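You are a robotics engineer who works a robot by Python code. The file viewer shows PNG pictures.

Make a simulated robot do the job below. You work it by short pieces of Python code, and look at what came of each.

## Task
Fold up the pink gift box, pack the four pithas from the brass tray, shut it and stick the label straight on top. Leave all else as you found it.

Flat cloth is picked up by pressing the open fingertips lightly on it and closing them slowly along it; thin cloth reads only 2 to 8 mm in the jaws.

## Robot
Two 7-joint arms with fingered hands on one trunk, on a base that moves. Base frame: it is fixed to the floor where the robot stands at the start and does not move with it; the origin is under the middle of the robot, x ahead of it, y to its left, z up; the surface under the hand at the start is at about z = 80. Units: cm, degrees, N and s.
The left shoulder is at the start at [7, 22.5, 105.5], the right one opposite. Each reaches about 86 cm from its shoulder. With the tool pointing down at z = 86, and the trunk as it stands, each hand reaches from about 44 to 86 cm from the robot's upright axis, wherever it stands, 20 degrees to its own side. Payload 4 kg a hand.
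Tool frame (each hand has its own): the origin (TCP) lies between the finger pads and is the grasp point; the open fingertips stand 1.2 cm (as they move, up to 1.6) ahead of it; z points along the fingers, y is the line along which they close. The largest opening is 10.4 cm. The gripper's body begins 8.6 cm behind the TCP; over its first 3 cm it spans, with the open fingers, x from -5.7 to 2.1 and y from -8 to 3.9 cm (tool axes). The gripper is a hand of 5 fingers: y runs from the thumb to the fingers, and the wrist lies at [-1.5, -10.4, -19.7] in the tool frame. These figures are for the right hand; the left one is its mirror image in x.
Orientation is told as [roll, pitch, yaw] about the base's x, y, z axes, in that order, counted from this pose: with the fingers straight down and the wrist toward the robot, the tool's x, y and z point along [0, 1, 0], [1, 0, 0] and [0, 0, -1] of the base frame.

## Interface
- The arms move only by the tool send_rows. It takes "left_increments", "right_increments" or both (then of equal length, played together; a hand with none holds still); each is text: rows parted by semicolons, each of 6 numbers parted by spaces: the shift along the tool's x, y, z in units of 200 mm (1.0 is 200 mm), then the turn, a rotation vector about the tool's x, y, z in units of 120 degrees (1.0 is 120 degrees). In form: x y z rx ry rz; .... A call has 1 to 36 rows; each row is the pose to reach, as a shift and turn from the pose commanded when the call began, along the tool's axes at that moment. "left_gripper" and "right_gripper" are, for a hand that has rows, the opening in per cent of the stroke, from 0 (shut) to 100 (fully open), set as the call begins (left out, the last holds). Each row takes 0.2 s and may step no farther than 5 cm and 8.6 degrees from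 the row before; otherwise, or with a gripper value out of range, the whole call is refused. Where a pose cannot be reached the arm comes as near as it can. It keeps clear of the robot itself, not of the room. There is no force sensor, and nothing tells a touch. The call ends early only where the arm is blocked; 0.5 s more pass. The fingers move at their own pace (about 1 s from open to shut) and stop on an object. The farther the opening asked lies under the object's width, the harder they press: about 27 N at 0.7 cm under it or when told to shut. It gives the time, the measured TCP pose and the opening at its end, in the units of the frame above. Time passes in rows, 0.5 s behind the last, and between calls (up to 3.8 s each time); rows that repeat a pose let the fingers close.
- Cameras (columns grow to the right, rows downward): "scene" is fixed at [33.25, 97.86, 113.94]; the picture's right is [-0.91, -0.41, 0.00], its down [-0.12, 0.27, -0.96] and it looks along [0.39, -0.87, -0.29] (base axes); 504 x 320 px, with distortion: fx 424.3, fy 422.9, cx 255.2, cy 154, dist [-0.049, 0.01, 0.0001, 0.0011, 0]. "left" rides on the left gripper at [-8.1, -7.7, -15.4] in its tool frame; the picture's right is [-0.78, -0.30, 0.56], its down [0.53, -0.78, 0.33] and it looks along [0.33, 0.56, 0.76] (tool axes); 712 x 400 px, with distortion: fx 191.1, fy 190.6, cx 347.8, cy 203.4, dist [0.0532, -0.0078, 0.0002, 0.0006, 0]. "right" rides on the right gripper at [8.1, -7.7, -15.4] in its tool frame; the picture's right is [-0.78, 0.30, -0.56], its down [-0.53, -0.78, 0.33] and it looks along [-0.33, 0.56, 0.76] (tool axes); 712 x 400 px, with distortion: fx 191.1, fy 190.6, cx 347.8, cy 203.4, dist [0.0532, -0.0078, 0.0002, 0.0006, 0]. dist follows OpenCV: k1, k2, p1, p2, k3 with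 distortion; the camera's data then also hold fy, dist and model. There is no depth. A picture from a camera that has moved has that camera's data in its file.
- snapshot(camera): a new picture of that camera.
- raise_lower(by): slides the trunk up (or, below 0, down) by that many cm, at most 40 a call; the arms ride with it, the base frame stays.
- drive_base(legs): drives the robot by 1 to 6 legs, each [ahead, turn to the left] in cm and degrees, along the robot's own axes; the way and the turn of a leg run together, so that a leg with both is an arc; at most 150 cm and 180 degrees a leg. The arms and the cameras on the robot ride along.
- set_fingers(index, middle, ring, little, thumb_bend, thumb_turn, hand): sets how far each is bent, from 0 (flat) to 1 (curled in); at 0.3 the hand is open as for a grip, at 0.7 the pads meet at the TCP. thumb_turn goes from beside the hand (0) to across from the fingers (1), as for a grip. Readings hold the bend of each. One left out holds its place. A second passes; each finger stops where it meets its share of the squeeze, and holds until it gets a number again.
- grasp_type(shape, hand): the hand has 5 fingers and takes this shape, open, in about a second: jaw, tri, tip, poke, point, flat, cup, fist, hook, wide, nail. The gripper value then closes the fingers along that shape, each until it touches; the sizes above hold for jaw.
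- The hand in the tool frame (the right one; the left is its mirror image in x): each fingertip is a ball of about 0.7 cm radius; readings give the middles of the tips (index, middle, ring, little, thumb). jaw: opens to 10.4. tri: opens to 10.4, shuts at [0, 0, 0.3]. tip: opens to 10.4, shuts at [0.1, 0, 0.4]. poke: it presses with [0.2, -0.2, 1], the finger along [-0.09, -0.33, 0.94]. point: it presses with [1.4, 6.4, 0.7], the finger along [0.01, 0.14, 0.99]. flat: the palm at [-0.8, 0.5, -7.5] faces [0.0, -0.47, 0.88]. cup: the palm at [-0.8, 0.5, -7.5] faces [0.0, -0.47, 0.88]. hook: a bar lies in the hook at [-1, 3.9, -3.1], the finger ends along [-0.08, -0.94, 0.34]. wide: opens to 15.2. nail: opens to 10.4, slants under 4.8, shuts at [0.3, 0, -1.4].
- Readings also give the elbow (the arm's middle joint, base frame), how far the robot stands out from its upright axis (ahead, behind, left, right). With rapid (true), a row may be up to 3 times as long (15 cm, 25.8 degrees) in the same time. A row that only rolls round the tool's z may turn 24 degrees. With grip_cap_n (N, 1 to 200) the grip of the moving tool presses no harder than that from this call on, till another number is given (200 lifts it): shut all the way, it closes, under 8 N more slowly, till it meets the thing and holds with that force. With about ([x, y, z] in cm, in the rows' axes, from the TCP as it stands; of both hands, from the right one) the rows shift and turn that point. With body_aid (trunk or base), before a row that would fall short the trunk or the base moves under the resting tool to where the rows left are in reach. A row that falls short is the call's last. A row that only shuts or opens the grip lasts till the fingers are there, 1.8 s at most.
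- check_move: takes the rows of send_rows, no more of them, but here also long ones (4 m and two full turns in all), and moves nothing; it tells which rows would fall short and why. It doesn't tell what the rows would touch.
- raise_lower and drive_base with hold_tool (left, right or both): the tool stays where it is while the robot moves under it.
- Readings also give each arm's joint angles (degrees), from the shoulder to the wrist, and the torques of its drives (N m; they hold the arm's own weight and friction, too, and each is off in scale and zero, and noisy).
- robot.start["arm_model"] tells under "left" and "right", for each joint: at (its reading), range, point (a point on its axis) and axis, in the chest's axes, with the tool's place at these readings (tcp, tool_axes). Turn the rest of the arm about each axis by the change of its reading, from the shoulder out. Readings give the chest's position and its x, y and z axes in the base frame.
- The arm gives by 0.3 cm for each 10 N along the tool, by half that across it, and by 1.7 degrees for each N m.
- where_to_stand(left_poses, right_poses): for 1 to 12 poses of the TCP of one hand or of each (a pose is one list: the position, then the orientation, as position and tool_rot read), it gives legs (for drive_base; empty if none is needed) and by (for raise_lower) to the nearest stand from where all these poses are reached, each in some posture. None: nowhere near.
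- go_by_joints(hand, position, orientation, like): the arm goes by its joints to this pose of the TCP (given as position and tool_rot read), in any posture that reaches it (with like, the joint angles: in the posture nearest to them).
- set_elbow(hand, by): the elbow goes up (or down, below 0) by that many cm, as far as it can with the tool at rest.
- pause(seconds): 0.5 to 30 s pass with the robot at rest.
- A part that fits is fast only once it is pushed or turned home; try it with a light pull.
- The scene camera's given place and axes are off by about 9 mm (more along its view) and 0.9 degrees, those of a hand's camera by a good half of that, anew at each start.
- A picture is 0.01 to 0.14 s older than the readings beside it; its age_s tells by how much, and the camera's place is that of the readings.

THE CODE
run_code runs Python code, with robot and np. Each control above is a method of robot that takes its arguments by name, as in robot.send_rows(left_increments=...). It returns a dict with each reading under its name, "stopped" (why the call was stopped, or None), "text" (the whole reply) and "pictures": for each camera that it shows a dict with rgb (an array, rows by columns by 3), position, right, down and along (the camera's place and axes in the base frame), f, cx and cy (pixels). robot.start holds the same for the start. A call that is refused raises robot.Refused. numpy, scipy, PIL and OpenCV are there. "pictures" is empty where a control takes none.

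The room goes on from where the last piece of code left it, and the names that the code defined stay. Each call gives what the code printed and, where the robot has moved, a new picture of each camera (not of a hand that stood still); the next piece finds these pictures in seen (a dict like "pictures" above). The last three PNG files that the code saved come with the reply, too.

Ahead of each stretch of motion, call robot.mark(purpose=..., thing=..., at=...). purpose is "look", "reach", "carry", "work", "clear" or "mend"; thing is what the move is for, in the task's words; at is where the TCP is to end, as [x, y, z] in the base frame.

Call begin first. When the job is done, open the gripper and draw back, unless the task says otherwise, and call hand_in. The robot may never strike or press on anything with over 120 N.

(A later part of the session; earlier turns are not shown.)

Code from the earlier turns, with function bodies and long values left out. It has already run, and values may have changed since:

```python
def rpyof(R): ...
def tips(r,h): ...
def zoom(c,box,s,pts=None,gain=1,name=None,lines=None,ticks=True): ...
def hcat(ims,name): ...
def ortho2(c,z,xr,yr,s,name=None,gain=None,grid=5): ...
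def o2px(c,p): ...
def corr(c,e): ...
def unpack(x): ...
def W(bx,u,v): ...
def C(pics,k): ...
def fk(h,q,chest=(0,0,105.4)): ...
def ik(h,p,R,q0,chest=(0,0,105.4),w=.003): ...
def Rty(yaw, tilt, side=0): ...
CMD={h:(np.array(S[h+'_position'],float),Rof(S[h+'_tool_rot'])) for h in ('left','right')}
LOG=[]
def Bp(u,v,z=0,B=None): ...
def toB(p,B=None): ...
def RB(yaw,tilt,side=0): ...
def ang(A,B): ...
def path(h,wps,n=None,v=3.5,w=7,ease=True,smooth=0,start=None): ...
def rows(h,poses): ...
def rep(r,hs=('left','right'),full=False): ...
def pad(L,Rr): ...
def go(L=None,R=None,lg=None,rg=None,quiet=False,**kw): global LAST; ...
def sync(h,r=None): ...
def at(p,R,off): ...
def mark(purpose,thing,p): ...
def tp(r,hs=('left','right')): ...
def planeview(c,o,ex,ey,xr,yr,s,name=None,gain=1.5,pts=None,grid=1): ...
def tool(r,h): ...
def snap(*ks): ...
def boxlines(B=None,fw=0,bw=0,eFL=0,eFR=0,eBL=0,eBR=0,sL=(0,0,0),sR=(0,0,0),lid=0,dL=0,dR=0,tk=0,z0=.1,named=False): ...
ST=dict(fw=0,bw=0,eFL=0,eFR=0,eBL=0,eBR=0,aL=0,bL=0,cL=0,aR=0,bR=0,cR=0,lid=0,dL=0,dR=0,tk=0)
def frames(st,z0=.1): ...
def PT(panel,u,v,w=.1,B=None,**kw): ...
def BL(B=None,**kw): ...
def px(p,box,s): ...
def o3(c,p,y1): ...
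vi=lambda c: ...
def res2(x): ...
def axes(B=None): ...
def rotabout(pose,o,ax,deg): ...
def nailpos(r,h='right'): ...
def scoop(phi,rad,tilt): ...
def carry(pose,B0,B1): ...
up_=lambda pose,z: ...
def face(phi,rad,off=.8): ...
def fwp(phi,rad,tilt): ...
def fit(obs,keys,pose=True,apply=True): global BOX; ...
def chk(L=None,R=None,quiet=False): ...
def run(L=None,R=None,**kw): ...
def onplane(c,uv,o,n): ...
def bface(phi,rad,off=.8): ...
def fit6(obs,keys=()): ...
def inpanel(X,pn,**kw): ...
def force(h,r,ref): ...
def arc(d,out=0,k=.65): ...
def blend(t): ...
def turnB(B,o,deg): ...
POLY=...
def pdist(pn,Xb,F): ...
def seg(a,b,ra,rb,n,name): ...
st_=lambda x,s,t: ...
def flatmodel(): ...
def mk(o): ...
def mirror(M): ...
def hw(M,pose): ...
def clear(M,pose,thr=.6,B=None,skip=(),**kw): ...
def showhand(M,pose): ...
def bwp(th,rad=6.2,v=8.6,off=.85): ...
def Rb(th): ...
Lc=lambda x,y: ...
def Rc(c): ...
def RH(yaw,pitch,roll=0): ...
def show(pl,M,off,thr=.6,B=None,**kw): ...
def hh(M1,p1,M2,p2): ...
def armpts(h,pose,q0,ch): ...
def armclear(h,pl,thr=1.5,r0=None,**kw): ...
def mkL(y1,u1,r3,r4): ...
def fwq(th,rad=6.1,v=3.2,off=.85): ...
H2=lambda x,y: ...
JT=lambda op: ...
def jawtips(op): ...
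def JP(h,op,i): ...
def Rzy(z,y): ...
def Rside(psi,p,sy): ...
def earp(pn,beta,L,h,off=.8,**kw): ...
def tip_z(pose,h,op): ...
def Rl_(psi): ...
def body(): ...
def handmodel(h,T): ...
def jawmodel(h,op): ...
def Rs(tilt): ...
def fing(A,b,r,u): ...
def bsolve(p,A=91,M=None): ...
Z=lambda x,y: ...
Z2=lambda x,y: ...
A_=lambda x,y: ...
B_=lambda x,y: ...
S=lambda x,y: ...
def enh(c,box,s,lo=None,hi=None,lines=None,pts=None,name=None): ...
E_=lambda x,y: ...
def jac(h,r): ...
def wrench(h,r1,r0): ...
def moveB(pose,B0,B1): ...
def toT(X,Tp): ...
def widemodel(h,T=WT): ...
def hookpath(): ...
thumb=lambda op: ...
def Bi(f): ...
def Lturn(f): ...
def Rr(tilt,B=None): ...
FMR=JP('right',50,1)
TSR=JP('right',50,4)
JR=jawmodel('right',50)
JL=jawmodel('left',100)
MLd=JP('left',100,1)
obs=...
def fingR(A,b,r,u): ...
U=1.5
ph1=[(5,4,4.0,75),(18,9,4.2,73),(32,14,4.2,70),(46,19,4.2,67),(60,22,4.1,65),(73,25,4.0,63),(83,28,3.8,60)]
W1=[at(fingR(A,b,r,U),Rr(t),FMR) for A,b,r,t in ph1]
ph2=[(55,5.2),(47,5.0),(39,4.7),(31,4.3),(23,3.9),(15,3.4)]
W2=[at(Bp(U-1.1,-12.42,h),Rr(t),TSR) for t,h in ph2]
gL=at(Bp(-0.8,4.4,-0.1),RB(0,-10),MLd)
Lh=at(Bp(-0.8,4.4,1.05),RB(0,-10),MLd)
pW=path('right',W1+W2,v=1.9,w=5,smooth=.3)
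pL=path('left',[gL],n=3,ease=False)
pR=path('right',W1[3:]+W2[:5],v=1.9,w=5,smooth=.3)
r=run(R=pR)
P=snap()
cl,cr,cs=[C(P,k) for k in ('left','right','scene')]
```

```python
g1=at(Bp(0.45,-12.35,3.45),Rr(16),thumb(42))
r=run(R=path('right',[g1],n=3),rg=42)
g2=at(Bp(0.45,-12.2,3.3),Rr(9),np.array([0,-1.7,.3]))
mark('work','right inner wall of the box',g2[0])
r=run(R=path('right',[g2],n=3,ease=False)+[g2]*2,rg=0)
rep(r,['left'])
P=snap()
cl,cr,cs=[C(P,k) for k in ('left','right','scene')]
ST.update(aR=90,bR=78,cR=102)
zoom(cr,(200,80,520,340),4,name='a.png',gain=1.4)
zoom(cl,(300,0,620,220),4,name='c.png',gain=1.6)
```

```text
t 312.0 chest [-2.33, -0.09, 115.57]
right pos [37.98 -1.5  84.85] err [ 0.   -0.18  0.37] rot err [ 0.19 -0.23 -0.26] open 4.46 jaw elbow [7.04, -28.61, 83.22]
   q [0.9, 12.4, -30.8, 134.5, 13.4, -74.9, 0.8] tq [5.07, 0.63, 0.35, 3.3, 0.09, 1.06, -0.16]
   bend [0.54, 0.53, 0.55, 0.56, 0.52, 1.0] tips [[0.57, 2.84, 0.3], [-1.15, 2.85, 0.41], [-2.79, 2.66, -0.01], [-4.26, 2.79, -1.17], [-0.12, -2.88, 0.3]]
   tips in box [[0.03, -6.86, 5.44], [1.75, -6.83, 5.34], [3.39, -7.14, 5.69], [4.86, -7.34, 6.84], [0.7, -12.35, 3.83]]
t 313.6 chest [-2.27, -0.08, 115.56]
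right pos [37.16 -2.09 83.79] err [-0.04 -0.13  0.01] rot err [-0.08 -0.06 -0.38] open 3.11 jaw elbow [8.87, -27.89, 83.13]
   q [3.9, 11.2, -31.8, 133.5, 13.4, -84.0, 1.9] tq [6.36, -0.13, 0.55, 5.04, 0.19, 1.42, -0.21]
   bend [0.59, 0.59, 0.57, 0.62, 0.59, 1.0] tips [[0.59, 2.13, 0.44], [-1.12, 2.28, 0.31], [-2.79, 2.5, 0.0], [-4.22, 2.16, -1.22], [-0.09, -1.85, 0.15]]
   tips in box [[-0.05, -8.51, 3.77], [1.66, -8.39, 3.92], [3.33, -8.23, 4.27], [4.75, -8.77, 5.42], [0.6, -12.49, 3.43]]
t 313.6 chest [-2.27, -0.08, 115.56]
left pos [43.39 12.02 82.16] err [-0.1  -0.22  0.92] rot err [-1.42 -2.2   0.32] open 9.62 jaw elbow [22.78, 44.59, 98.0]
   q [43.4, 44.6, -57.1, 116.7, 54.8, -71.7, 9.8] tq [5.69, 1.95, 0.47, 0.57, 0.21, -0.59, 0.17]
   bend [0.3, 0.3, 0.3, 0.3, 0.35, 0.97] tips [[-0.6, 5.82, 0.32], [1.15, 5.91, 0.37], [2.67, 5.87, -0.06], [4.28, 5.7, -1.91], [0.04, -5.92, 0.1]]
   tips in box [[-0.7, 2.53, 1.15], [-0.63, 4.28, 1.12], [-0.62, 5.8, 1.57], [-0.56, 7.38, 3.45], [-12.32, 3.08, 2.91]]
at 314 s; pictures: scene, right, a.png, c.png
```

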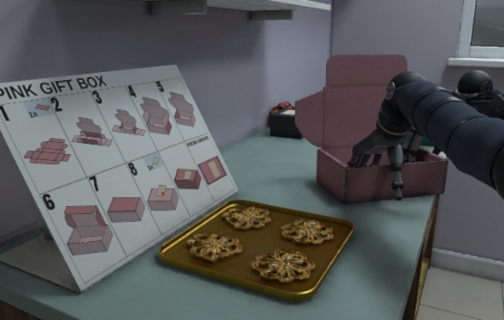

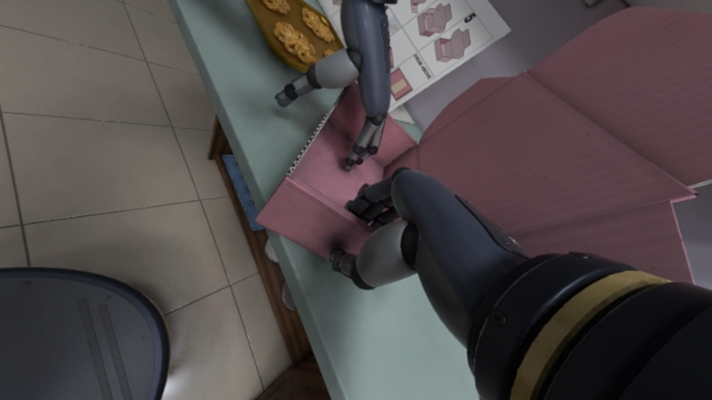

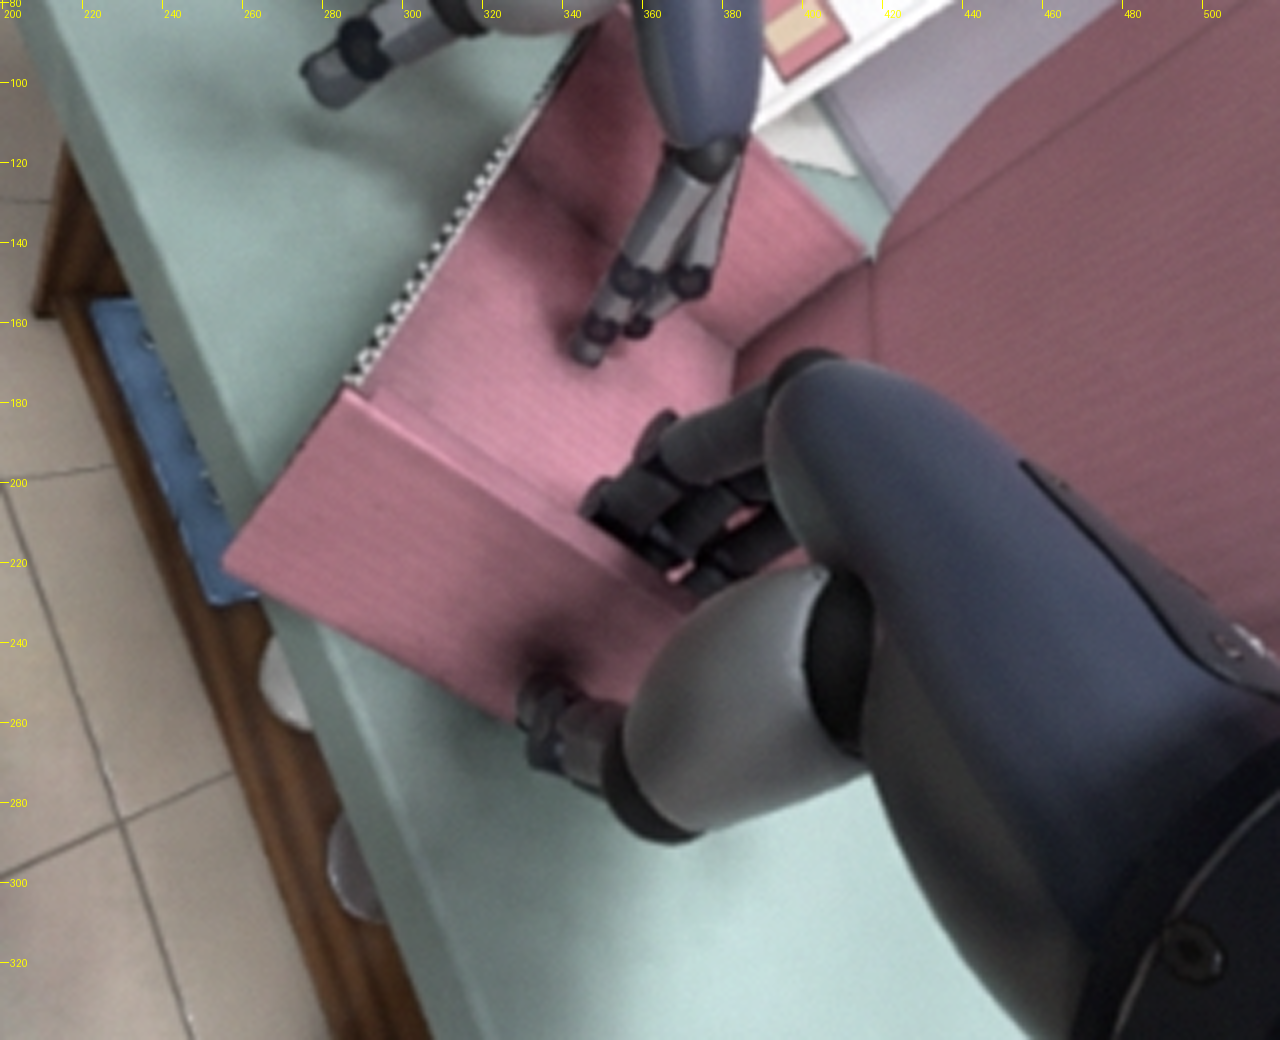

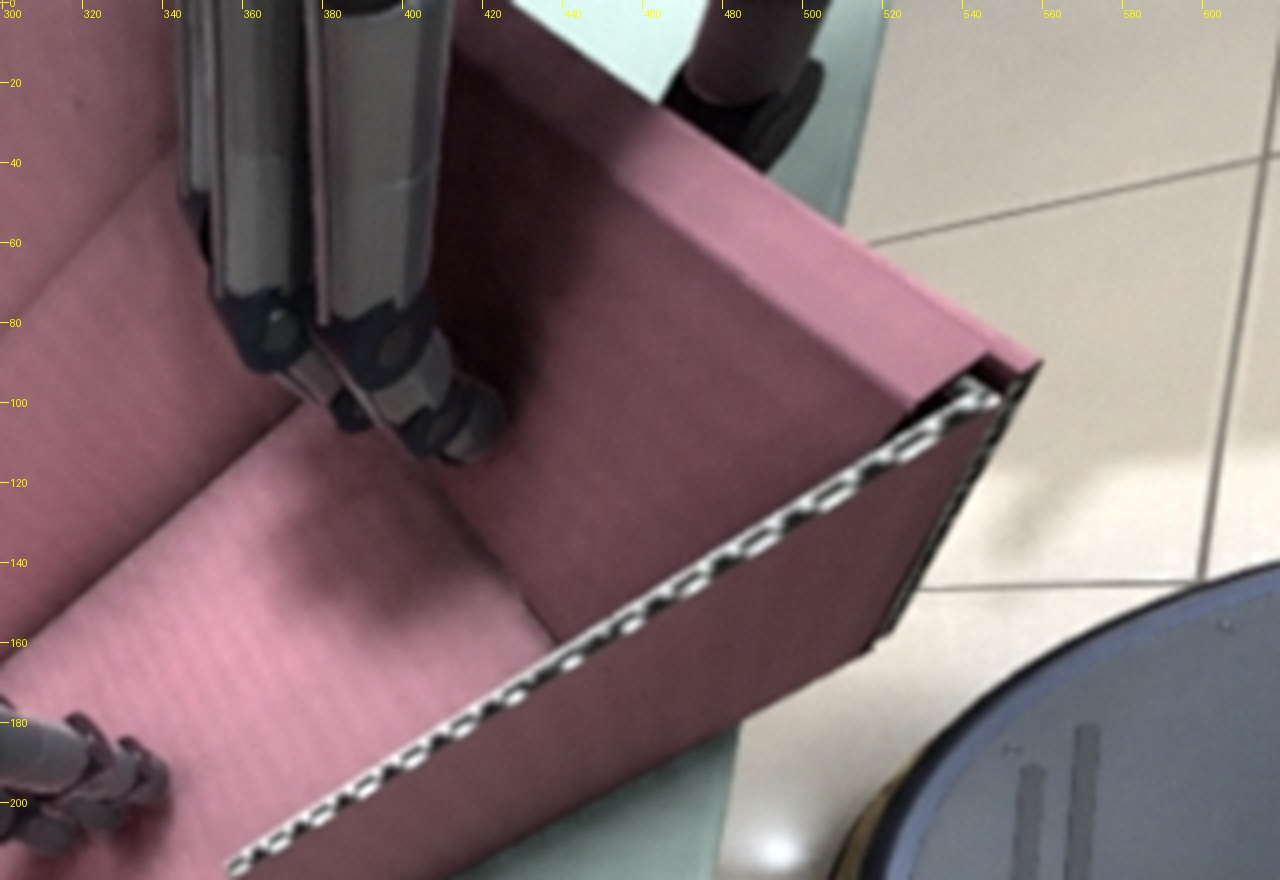

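```python
obs=[(cl,'iwR',((-6,-27.15,0),(6,-27.15,0)),(438,160)),(cl,'iwR',((-6,-27.15,0),(6,-27.15,0)),(412,125)),(cl,'topR',(-6.85,-19.85,0),(525,101)),(cl,'topR',((-6,-19.85,0),(6,-19.85,0)),(455,45)),(cl,'owR',(-7.25,-19.17,0),(560,90)),(cl,'fw',(-14.72,-11.28),(545,98)),(cr,'owR',(-7.25,-19.17,0),(285.5,177)),(cr,'base',(-7.25,-11.68,0),(255,221)),(cr,'base',(7.2,10.8),(383,167))]
ST.update(bR=105,cR=55)
fit(obs,['aR','bR','cR'],apply=False)
zoom(cl,(300,0,620,220),4,name='c.png',gain=1.6,lines=BL())
F=frames(ST);print((F['iwR']@np.array([0,-27.5,.075,1]))[:3])
```

```text
box [ 45.21   5.21  79.92 -50.53] {'aR': 90.3, 'bR': 112.5, 'cR': 41.5} res [0.5, 0.6, 1.6, 0.4, 3.0, 0.3, 0.4, 1.3, 1.1]
[ 0.   -8.3   0.31]
at 314 s; pictures: c.png
```

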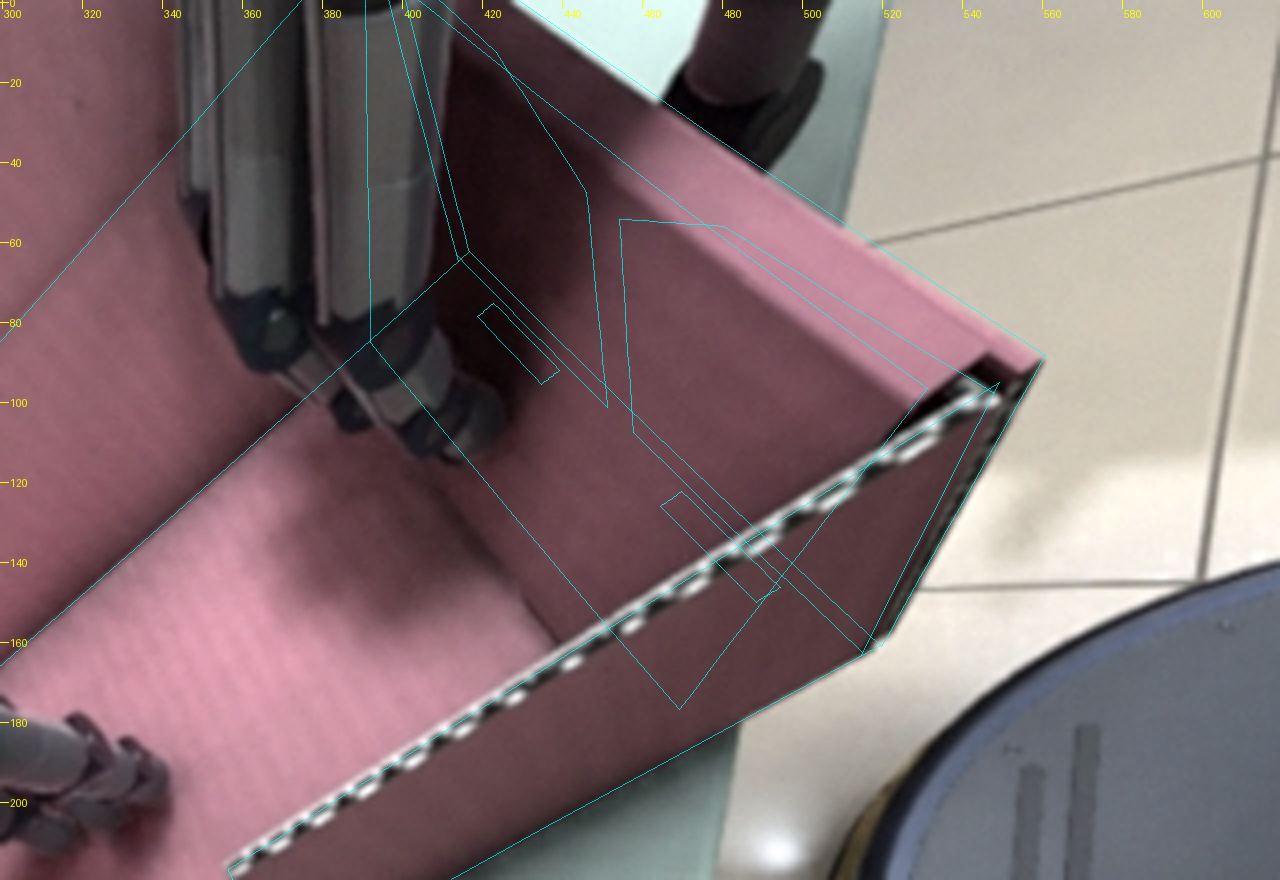

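```python
BOX=np.array([45.2,5.2,79.92,-50.55])
th=np.array([-.09,-1.85,.15]);pth=CMD['right'][0]+CMD['right'][1]@th
g3=at(pth+[0,0,.1],CMD['right'][1]@Rty(0,0).T@Rty(0,8),th)
r=run(R=path('right',[g3],n=3,ease=False)+[g3]*3,rg=0)
rep(r,['left'])
P=snap()
cl,cr,cs=[C(P,k) for k in ('left','right','scene')]
ST.update(aR=90,bR=85,cR=95)
zoom(cr,(200,80,520,340),4,name='a.png',gain=1.4)
zoom(cl,(300,0,620,220),4,name='c.png',gain=1.6)
```

```text
t 317.6 chest [-2.23, -0.04, 115.52]
right pos [37.09 -2.35 83.87] err [-0.05 -0.34 -0.26] rot err [-0.37  0.6   0.17] open 1.61 jaw elbow [5.55, -29.89, 83.37]
   q [-1.7, 14.5, -30.2, 135.5, 14.0, -72.6, 0.3] tq [7.64, -2.21, 0.73, 7.12, 0.34, 4.38, 0.12]
   bend [0.66, 0.65, 0.65, 0.66, 0.63, 1.0] tips [[0.57, 1.31, 0.28], [-1.13, 1.44, 0.22], [-2.65, 1.42, -0.08], [-4.28, 1.5, -1.31], [0.05, -1.24, 0.11]]
   tips in box [[0.11, -9.72, 4.05], [1.81, -9.61, 4.14], [3.33, -9.72, 4.42], [4.96, -9.98, 5.62], [0.63, -12.22, 3.5]]
t 317.6 chest [-2.23, -0.04, 115.52]
left pos [43.54 12.11 82.29] err [ 0.05 -0.13  1.05] rot err [-1.43 -2.35  0.6 ] open 9.73 jaw elbow [22.66, 44.54, 98.62]
   q [43.5, 44.6, -57.1, 116.7, 54.6, -71.7, 9.9] tq [4.35, 2.34, -0.59, 1.62, 0.69, -0.7, 0.16]
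   bend [0.3, 0.29, 0.3, 0.3, 0.35, 0.97] tips [[-0.6, 5.82, 0.32], [1.12, 5.98, 0.37], [2.67, 5.87, -0.06], [4.28, 5.7, -1.91], [0.04, -5.92, 0.1]]
   tips in box [[-0.66, 2.58, 1.29], [-0.52, 4.3, 1.25], [-0.59, 5.84, 1.72], [-0.53, 7.43, 3.6], [-12.27, 3.08, 3.03]]
at 318 s; pictures: scene, right, a.png, c.png
```

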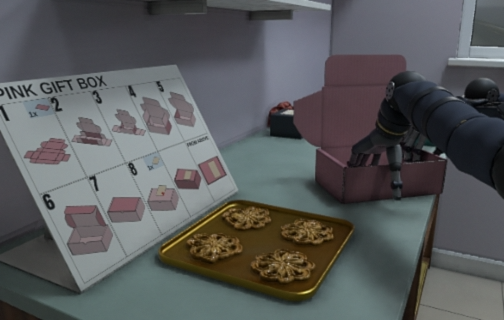

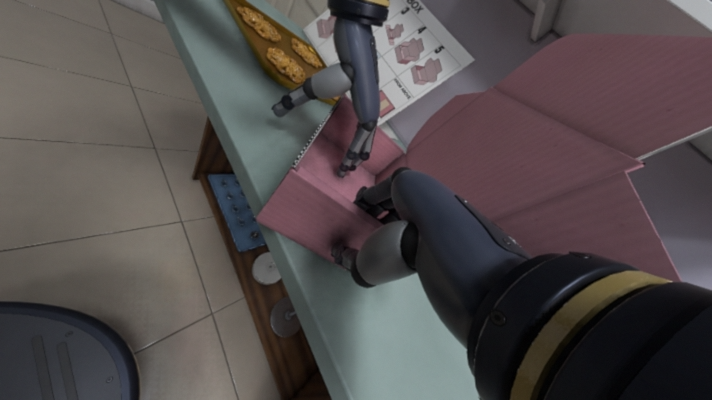

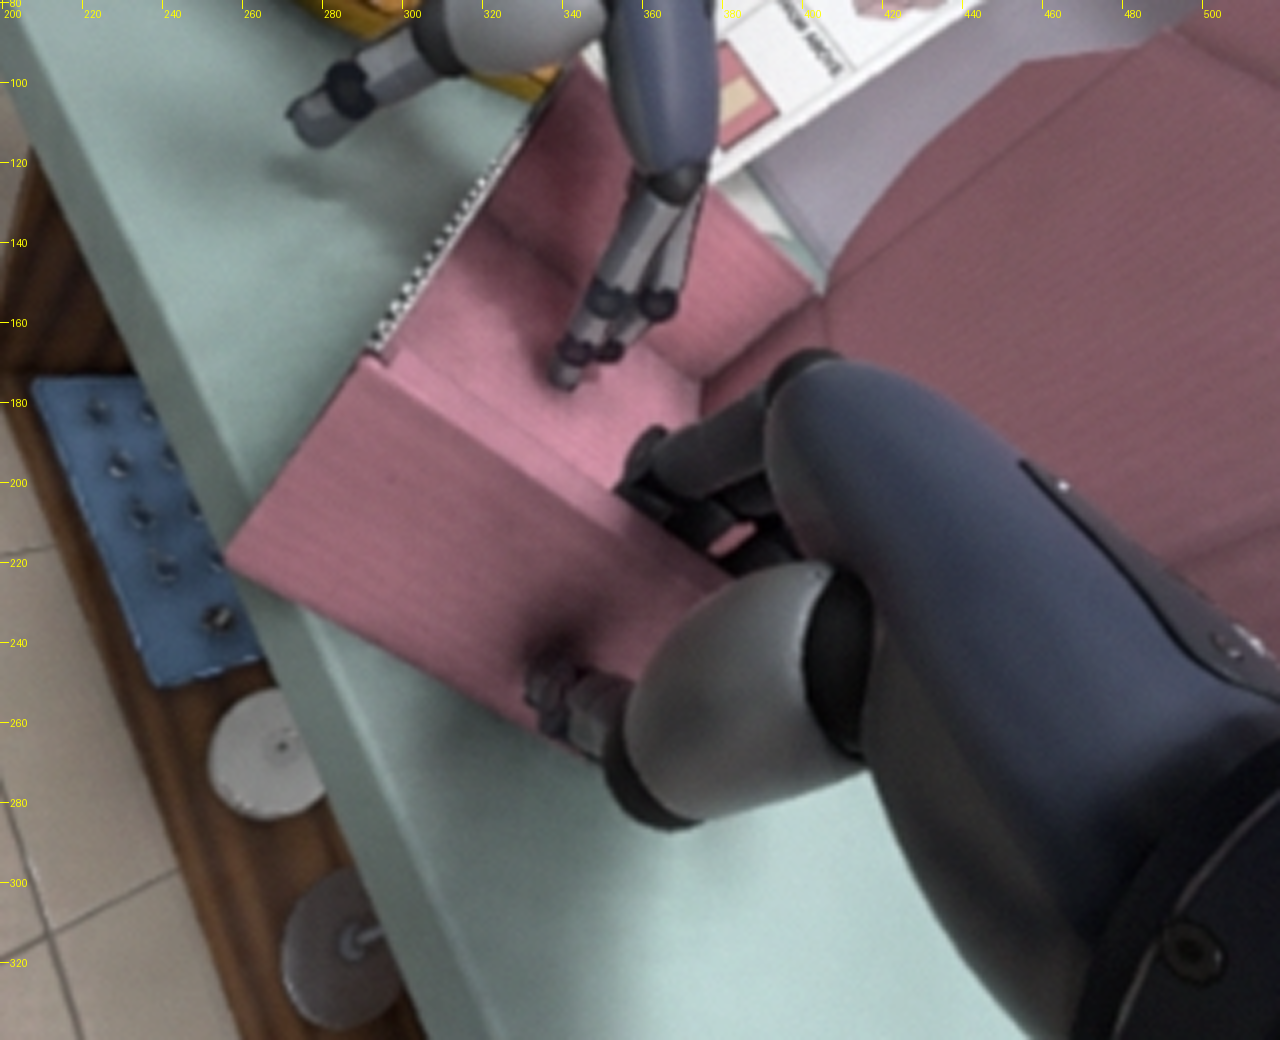

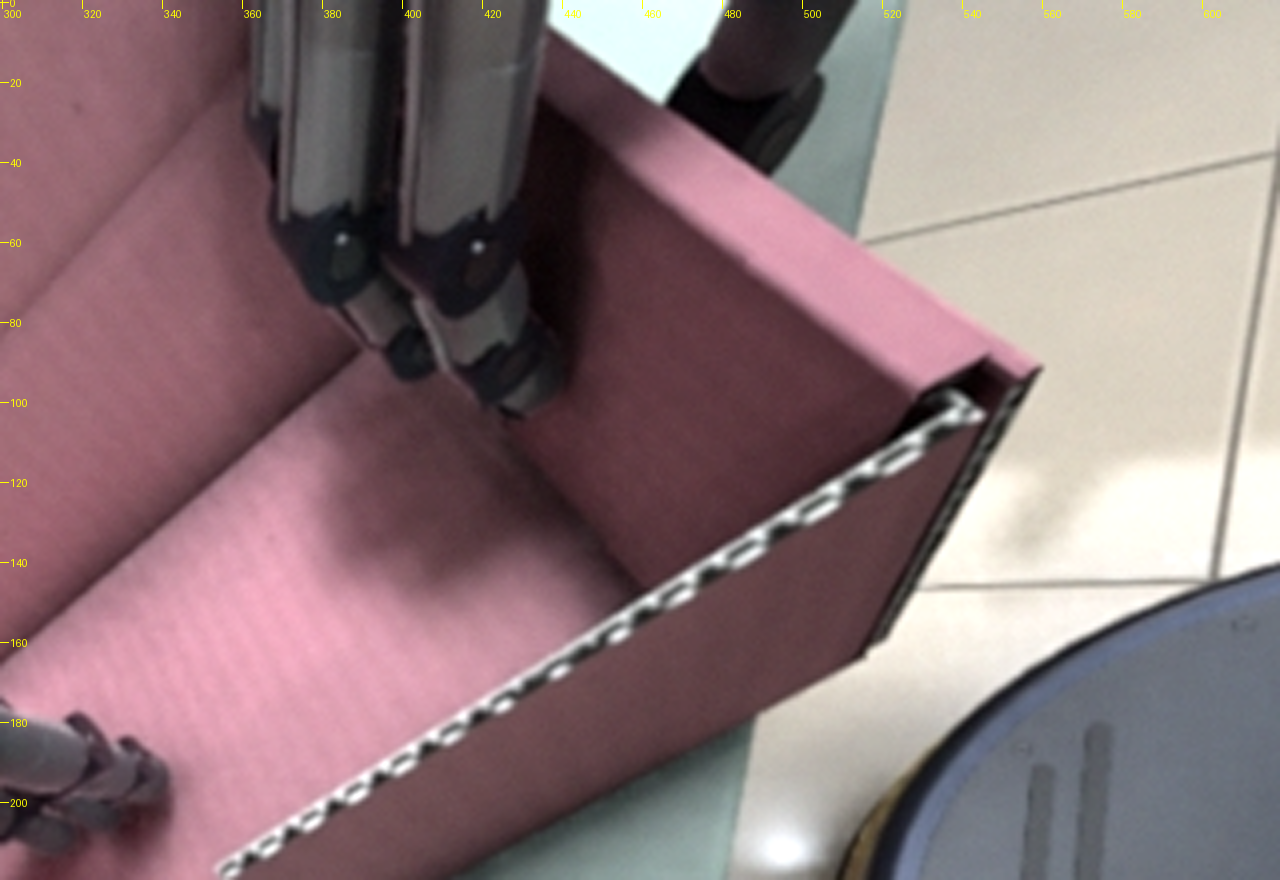

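```python
obs=[(cl,'iwR',((-6,-27.15,0),(6,-27.15,0)),(461,147)),(cl,'iwR',((-6,-27.15,0),(6,-27.15,0)),(433,113)),(cl,'topR',(-6.85,-19.85,0),(528,96.5)),(cl,'topR',((-6,-19.85,0),(6,-19.85,0)),(455,41)),(cl,'owR',(-7.25,-19.17,0),(559.5,91)),(cl,'fw',(-14.72,-11.28),(541,101)),(cr,'owR',(-7.25,-19.17,0),(289.5,168)),(cr,'base',(-7.25,-11.68,0),(255,219.5)),(cr,'base',(7.2,10.8),(375,174)),(cl,'base',(-7.3,-11.3,0),(516,163))]
ST.update(bR=95,cR=70)
fit(obs,['aR','bR','cR'])
F=frames(ST);print('tab',(F['iwR']@np.array([0,-27.5,.075,1]))[:3])
print(wrench('right',LOG[-1],LOG[-2]))
r=robot.pause(seconds=0.5);LAST=r;LOG.append(r);rep(r,['right'])
```

```text
box [ 45.43   5.27  79.92 -50.39] {'aR': 89.4, 'bR': 86.5, 'cR': 84.5} res [0.7, 0.8, 2.4, 0.1, 0.8, 2.7, 5.0, 2.1, 3.2, 4.9]
tab [ 0.   -9.7   0.18]
[-0.72  1.12 -3.11  2.31 -2.54 -0.38]
t 320.5 chest [-2.21, -0.05, 115.52]
right pos [37.06 -2.36 83.85] err [-0.08 -0.35 -0.28] rot err [-0.37  0.6   0.17] open 1.6 jaw elbow [5.99, -29.6, 83.35]
   q [-1.8, 14.5, -30.2, 135.5, 14.0, -72.6, 0.3] tq [8.28, -2.37, 1.07, 6.84, 0.14, 4.55, 0.13]
   bend [0.67, 0.66, 0.66, 0.67, 0.63, 1.0] tips [[0.57, 1.31, 0.28], [-1.13, 1.44, 0.22], [-2.65, 1.42, -0.08], [-4.19, 1.35, -1.3], [0.05, -1.24, 0.11]]
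   tips in box [[-0.03, -9.97, 4.03], [1.67, -9.87, 4.12], [3.19, -9.97, 4.4], [4.73, -10.38, 5.55], [0.49, -12.47, 3.48]]
at 321 s; pictures: scene
```

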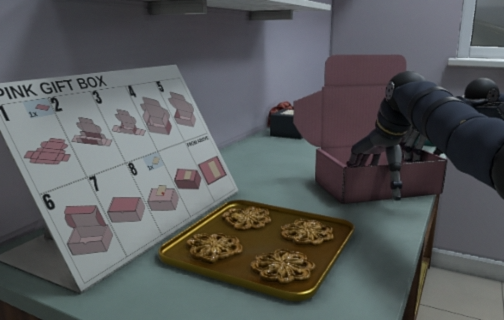

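```python
g4=(Bp(0.45,-10.95,2.55),Rr(-4))
pR=path('right',[g4],n=4)
print(clear(jawmodel('right',24),g4,.5,bR=86,cR=85),hh(jawmodel('right',24),g4,JL,tool(LAST,'left')))
mark('work','right inner wall of the box',g4[0])
r=run(R=pR,rg=26)
r=run(R=[g4]*2,rg=0)
rep(r,['left'])
P=snap()
cl,cr,cs=[C(P,k) for k in ('left','right','scene')]
zoom(cr,(200,80,520,340),4,name='a.png',gain=1.4)
zoom(cl,(300,0,620,220),4,name='c.png',gain=1.6)
```

```text
{'idx-iwR-': 0.2, 'ring-iwR-': 0.4, 'mid-iwR-': 0.2} (6.9, np.str_('idx2'), np.str_('idx2'))
t 322.0 chest [-2.18, -0.05, 115.51]
right pos [37.48 -2.18 82.42] err [ 0.2  -0.12 -0.05] rot err [-0.01 -0.14 -0.4 ] open 2.93 jaw elbow [15.48, -28.91, 85.18]
   q [16.2, 13.1, -38.6, 126.7, 18.6, -96.3, 10.7] tq [8.0, -0.21, 1.34, 4.22, -0.03, 1.26, -0.11]
   bend [0.63, 0.62, 0.62, 0.62, 0.57, 1.0] tips [[0.62, 1.67, 0.22], [-1.18, 1.77, 0.34], [-2.68, 1.94, -0.1], [-4.21, 2.0, -1.29], [-0.04, -1.81, 0.13]]
   tips in box [[0.06, -9.22, 2.17], [1.86, -9.14, 2.04], [3.36, -8.95, 2.47], [4.89, -8.82, 3.66], [0.7, -12.69, 2.49]]
t 324.1 chest [-2.3, -0.15, 115.47]
right pos [37.28 -2.43 82.21] err [ 0.   -0.37 -0.26] rot err [-0.01 -0.14 -0.3 ] open 0.83 jaw elbow [15.26, -28.67, 85.1]
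   q [16.0, 13.2, -38.5, 126.9, 18.7, -96.3, 10.5] tq [8.69, -2.25, 1.13, 4.48, 0.34, 2.27, 0.11]
   bend [0.71, 0.71, 0.7, 0.71, 0.63, 1.0] tips [[0.81, 0.54, 0.32], [-1.02, 0.76, 0.17], [-2.7, 0.66, -0.08], [-4.2, 0.62, -1.15], [0.22, -1.15, 0.11]]
   tips in box [[-0.07, -10.66, 1.93], [1.76, -10.44, 2.07], [3.44, -10.53, 2.33], [4.94, -10.51, 3.4], [0.51, -12.34, 2.26]]
t 324.1 chest [-2.3, -0.15, 115.47]
left pos [43.68 12.02 82.1 ] err [ 0.19 -0.22  0.86] rot err [-1.34 -2.14  0.61] open 9.67 jaw elbow [22.68, 44.31, 98.47]
   q [43.5, 44.5, -57.1, 116.6, 54.5, -71.7, 9.9] tq [4.27, 2.97, -0.77, 2.04, 0.9, -1.07, 0.16]
   bend [0.3, 0.3, 0.3, 0.3, 0.35, 0.97] tips [[-0.6, 5.82, 0.32], [1.09, 5.94, 0.47], [2.67, 5.87, -0.06], [4.28, 5.7, -1.91], [0.04, -5.92, 0.1]]
   tips in box [[-0.59, 2.41, 1.08], [-0.5, 4.11, 0.94], [-0.51, 5.68, 1.5], [-0.45, 7.26, 3.38], [-12.2, 2.95, 2.86]]
at 324 s; pictures: scene, right, a.png, c.png
```

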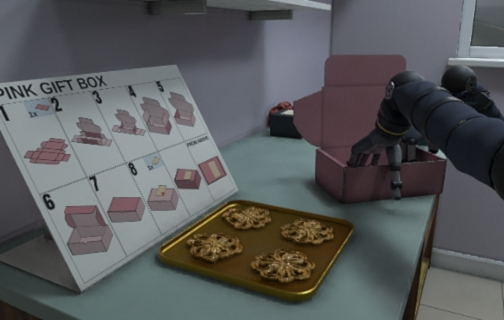

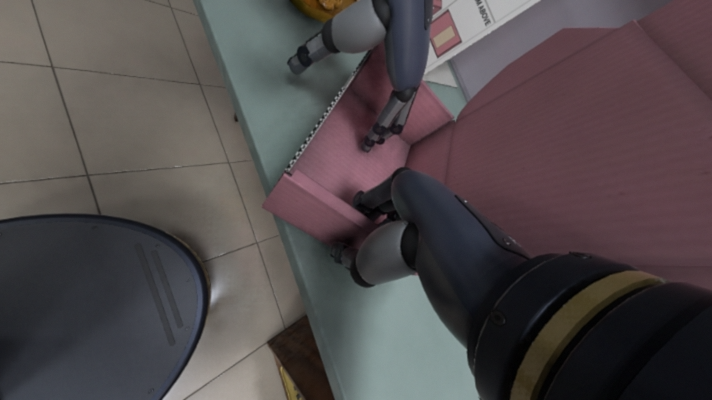

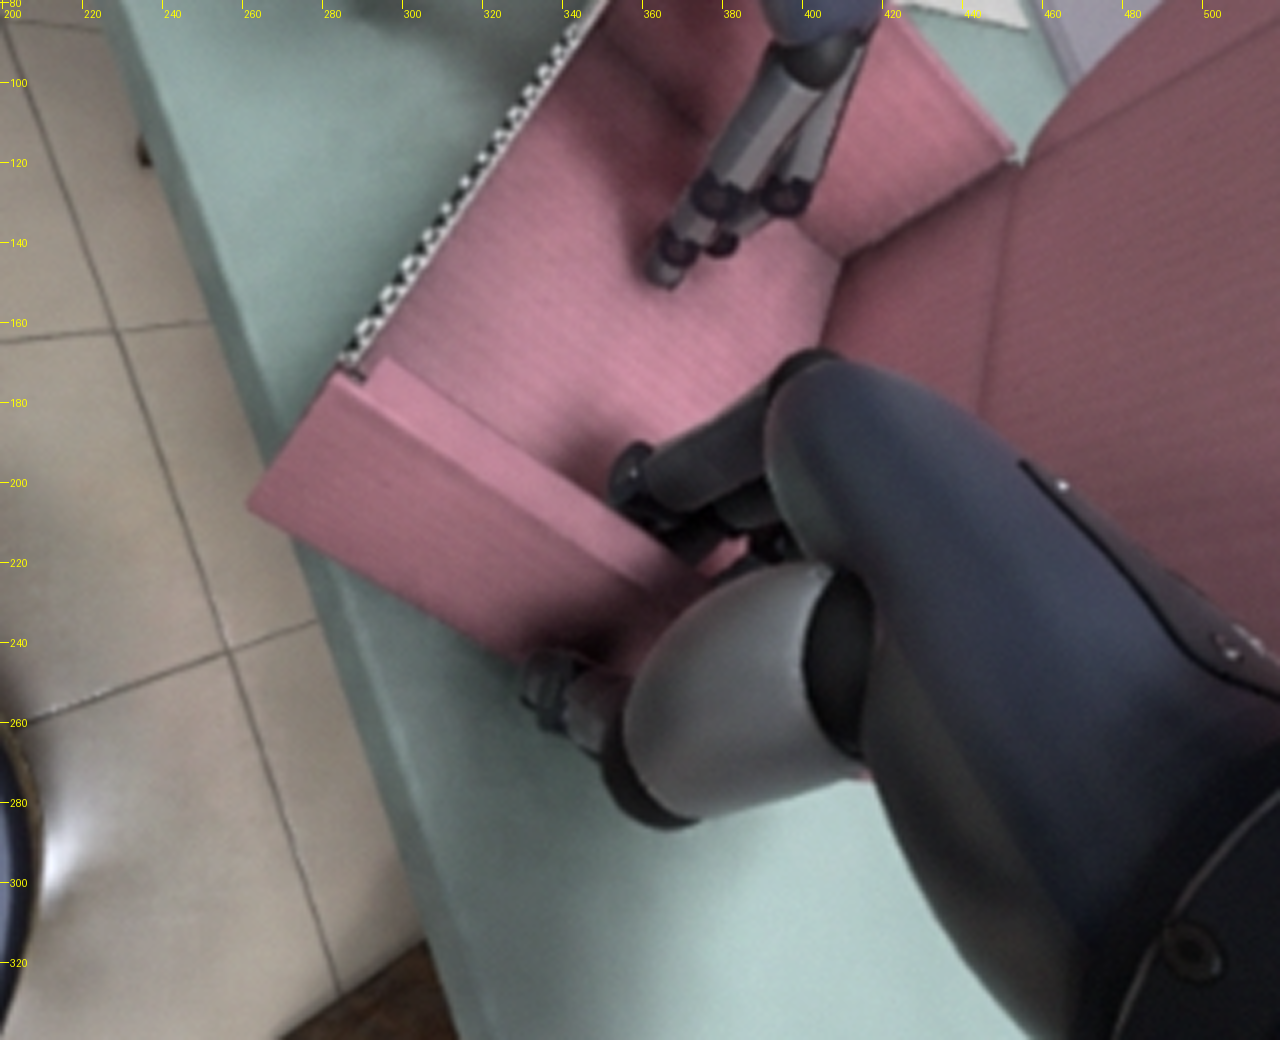

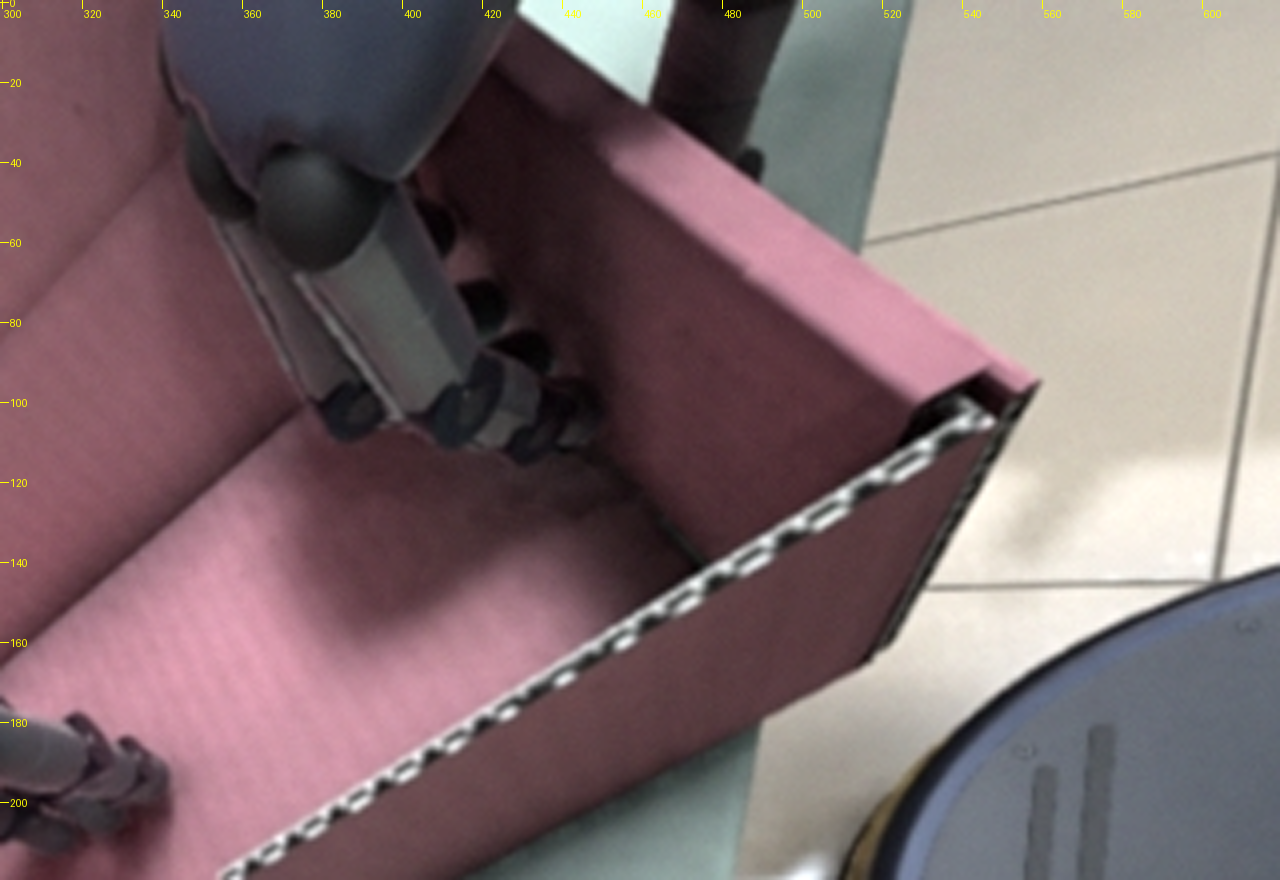

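```python
import inspect
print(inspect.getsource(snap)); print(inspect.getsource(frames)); print(POLY)
P=snap('left','right','scene')
print(type(P), P.keys() if hasattr(P,'keys') else len(P))
cl,cr,cs=C(P,'left'),C(P,'right'),C(P,'scene')
zoom(cl,(0,0,712,400),2,name='a.png',lines=BL())
zoom(cr,(0,0,712,400),2,name='b.png')
zoom(cs,(0,0,504,320),3,name='c.png')
rep(LAST)
```

```text
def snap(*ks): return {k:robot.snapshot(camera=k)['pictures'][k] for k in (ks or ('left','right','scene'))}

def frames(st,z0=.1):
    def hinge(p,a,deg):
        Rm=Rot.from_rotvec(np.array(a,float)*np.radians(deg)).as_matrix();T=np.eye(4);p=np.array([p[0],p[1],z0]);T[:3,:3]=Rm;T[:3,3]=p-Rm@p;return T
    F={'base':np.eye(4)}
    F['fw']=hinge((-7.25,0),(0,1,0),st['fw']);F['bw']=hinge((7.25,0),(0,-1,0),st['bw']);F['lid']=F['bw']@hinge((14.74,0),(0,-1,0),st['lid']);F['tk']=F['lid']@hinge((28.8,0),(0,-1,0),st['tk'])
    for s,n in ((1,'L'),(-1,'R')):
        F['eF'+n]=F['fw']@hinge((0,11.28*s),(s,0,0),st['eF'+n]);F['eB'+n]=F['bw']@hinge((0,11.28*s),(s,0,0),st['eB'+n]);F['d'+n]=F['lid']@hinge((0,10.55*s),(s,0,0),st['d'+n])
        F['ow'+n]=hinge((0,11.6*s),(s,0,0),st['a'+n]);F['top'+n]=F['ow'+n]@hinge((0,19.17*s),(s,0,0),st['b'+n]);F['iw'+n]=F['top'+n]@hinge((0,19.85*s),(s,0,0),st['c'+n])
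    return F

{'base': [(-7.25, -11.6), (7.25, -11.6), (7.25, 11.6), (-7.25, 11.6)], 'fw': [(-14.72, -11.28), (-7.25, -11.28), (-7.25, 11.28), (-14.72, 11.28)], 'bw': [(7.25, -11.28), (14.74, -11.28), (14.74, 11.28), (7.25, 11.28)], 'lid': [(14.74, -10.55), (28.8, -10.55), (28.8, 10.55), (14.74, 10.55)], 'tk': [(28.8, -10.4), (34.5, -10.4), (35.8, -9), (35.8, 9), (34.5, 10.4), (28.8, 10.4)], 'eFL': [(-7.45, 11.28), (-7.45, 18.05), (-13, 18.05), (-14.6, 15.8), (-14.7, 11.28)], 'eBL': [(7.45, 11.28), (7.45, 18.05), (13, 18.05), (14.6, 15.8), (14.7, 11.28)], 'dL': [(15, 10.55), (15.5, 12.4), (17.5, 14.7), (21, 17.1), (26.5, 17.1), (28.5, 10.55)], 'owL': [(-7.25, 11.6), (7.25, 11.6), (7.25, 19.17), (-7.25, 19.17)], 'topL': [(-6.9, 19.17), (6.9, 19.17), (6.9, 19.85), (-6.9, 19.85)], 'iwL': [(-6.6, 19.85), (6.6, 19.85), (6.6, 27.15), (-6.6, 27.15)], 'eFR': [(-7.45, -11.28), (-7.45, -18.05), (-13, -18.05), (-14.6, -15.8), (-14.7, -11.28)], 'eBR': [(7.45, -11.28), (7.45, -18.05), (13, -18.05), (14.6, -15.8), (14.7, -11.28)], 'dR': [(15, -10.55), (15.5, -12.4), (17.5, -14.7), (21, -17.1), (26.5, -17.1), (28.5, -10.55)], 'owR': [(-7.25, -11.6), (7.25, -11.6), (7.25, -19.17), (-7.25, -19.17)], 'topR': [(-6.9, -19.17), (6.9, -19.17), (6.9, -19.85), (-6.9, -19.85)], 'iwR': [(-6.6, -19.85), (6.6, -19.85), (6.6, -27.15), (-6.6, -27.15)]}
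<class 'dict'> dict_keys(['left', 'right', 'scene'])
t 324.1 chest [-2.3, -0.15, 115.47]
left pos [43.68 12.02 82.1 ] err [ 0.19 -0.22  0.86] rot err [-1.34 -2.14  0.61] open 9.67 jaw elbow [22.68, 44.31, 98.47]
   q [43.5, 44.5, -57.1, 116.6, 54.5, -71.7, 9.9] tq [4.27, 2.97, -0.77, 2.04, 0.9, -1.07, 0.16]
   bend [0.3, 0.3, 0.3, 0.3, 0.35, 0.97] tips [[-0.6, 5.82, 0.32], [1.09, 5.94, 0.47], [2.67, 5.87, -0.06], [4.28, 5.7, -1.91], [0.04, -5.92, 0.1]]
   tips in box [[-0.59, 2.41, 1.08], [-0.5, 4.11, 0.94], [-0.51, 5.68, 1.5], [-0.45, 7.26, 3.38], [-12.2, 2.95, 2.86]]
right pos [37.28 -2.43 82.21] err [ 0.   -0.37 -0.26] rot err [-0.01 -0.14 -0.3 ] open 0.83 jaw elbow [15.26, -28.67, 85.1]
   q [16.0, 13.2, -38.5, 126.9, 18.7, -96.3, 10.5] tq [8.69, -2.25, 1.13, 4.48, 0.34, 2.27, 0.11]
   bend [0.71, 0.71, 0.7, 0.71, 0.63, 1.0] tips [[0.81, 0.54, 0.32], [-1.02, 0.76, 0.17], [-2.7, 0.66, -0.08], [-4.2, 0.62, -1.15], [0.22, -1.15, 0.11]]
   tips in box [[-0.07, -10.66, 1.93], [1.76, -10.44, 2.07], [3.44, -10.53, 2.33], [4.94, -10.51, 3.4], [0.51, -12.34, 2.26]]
at 327 s; pictures: a.png, b.png, c.png
```

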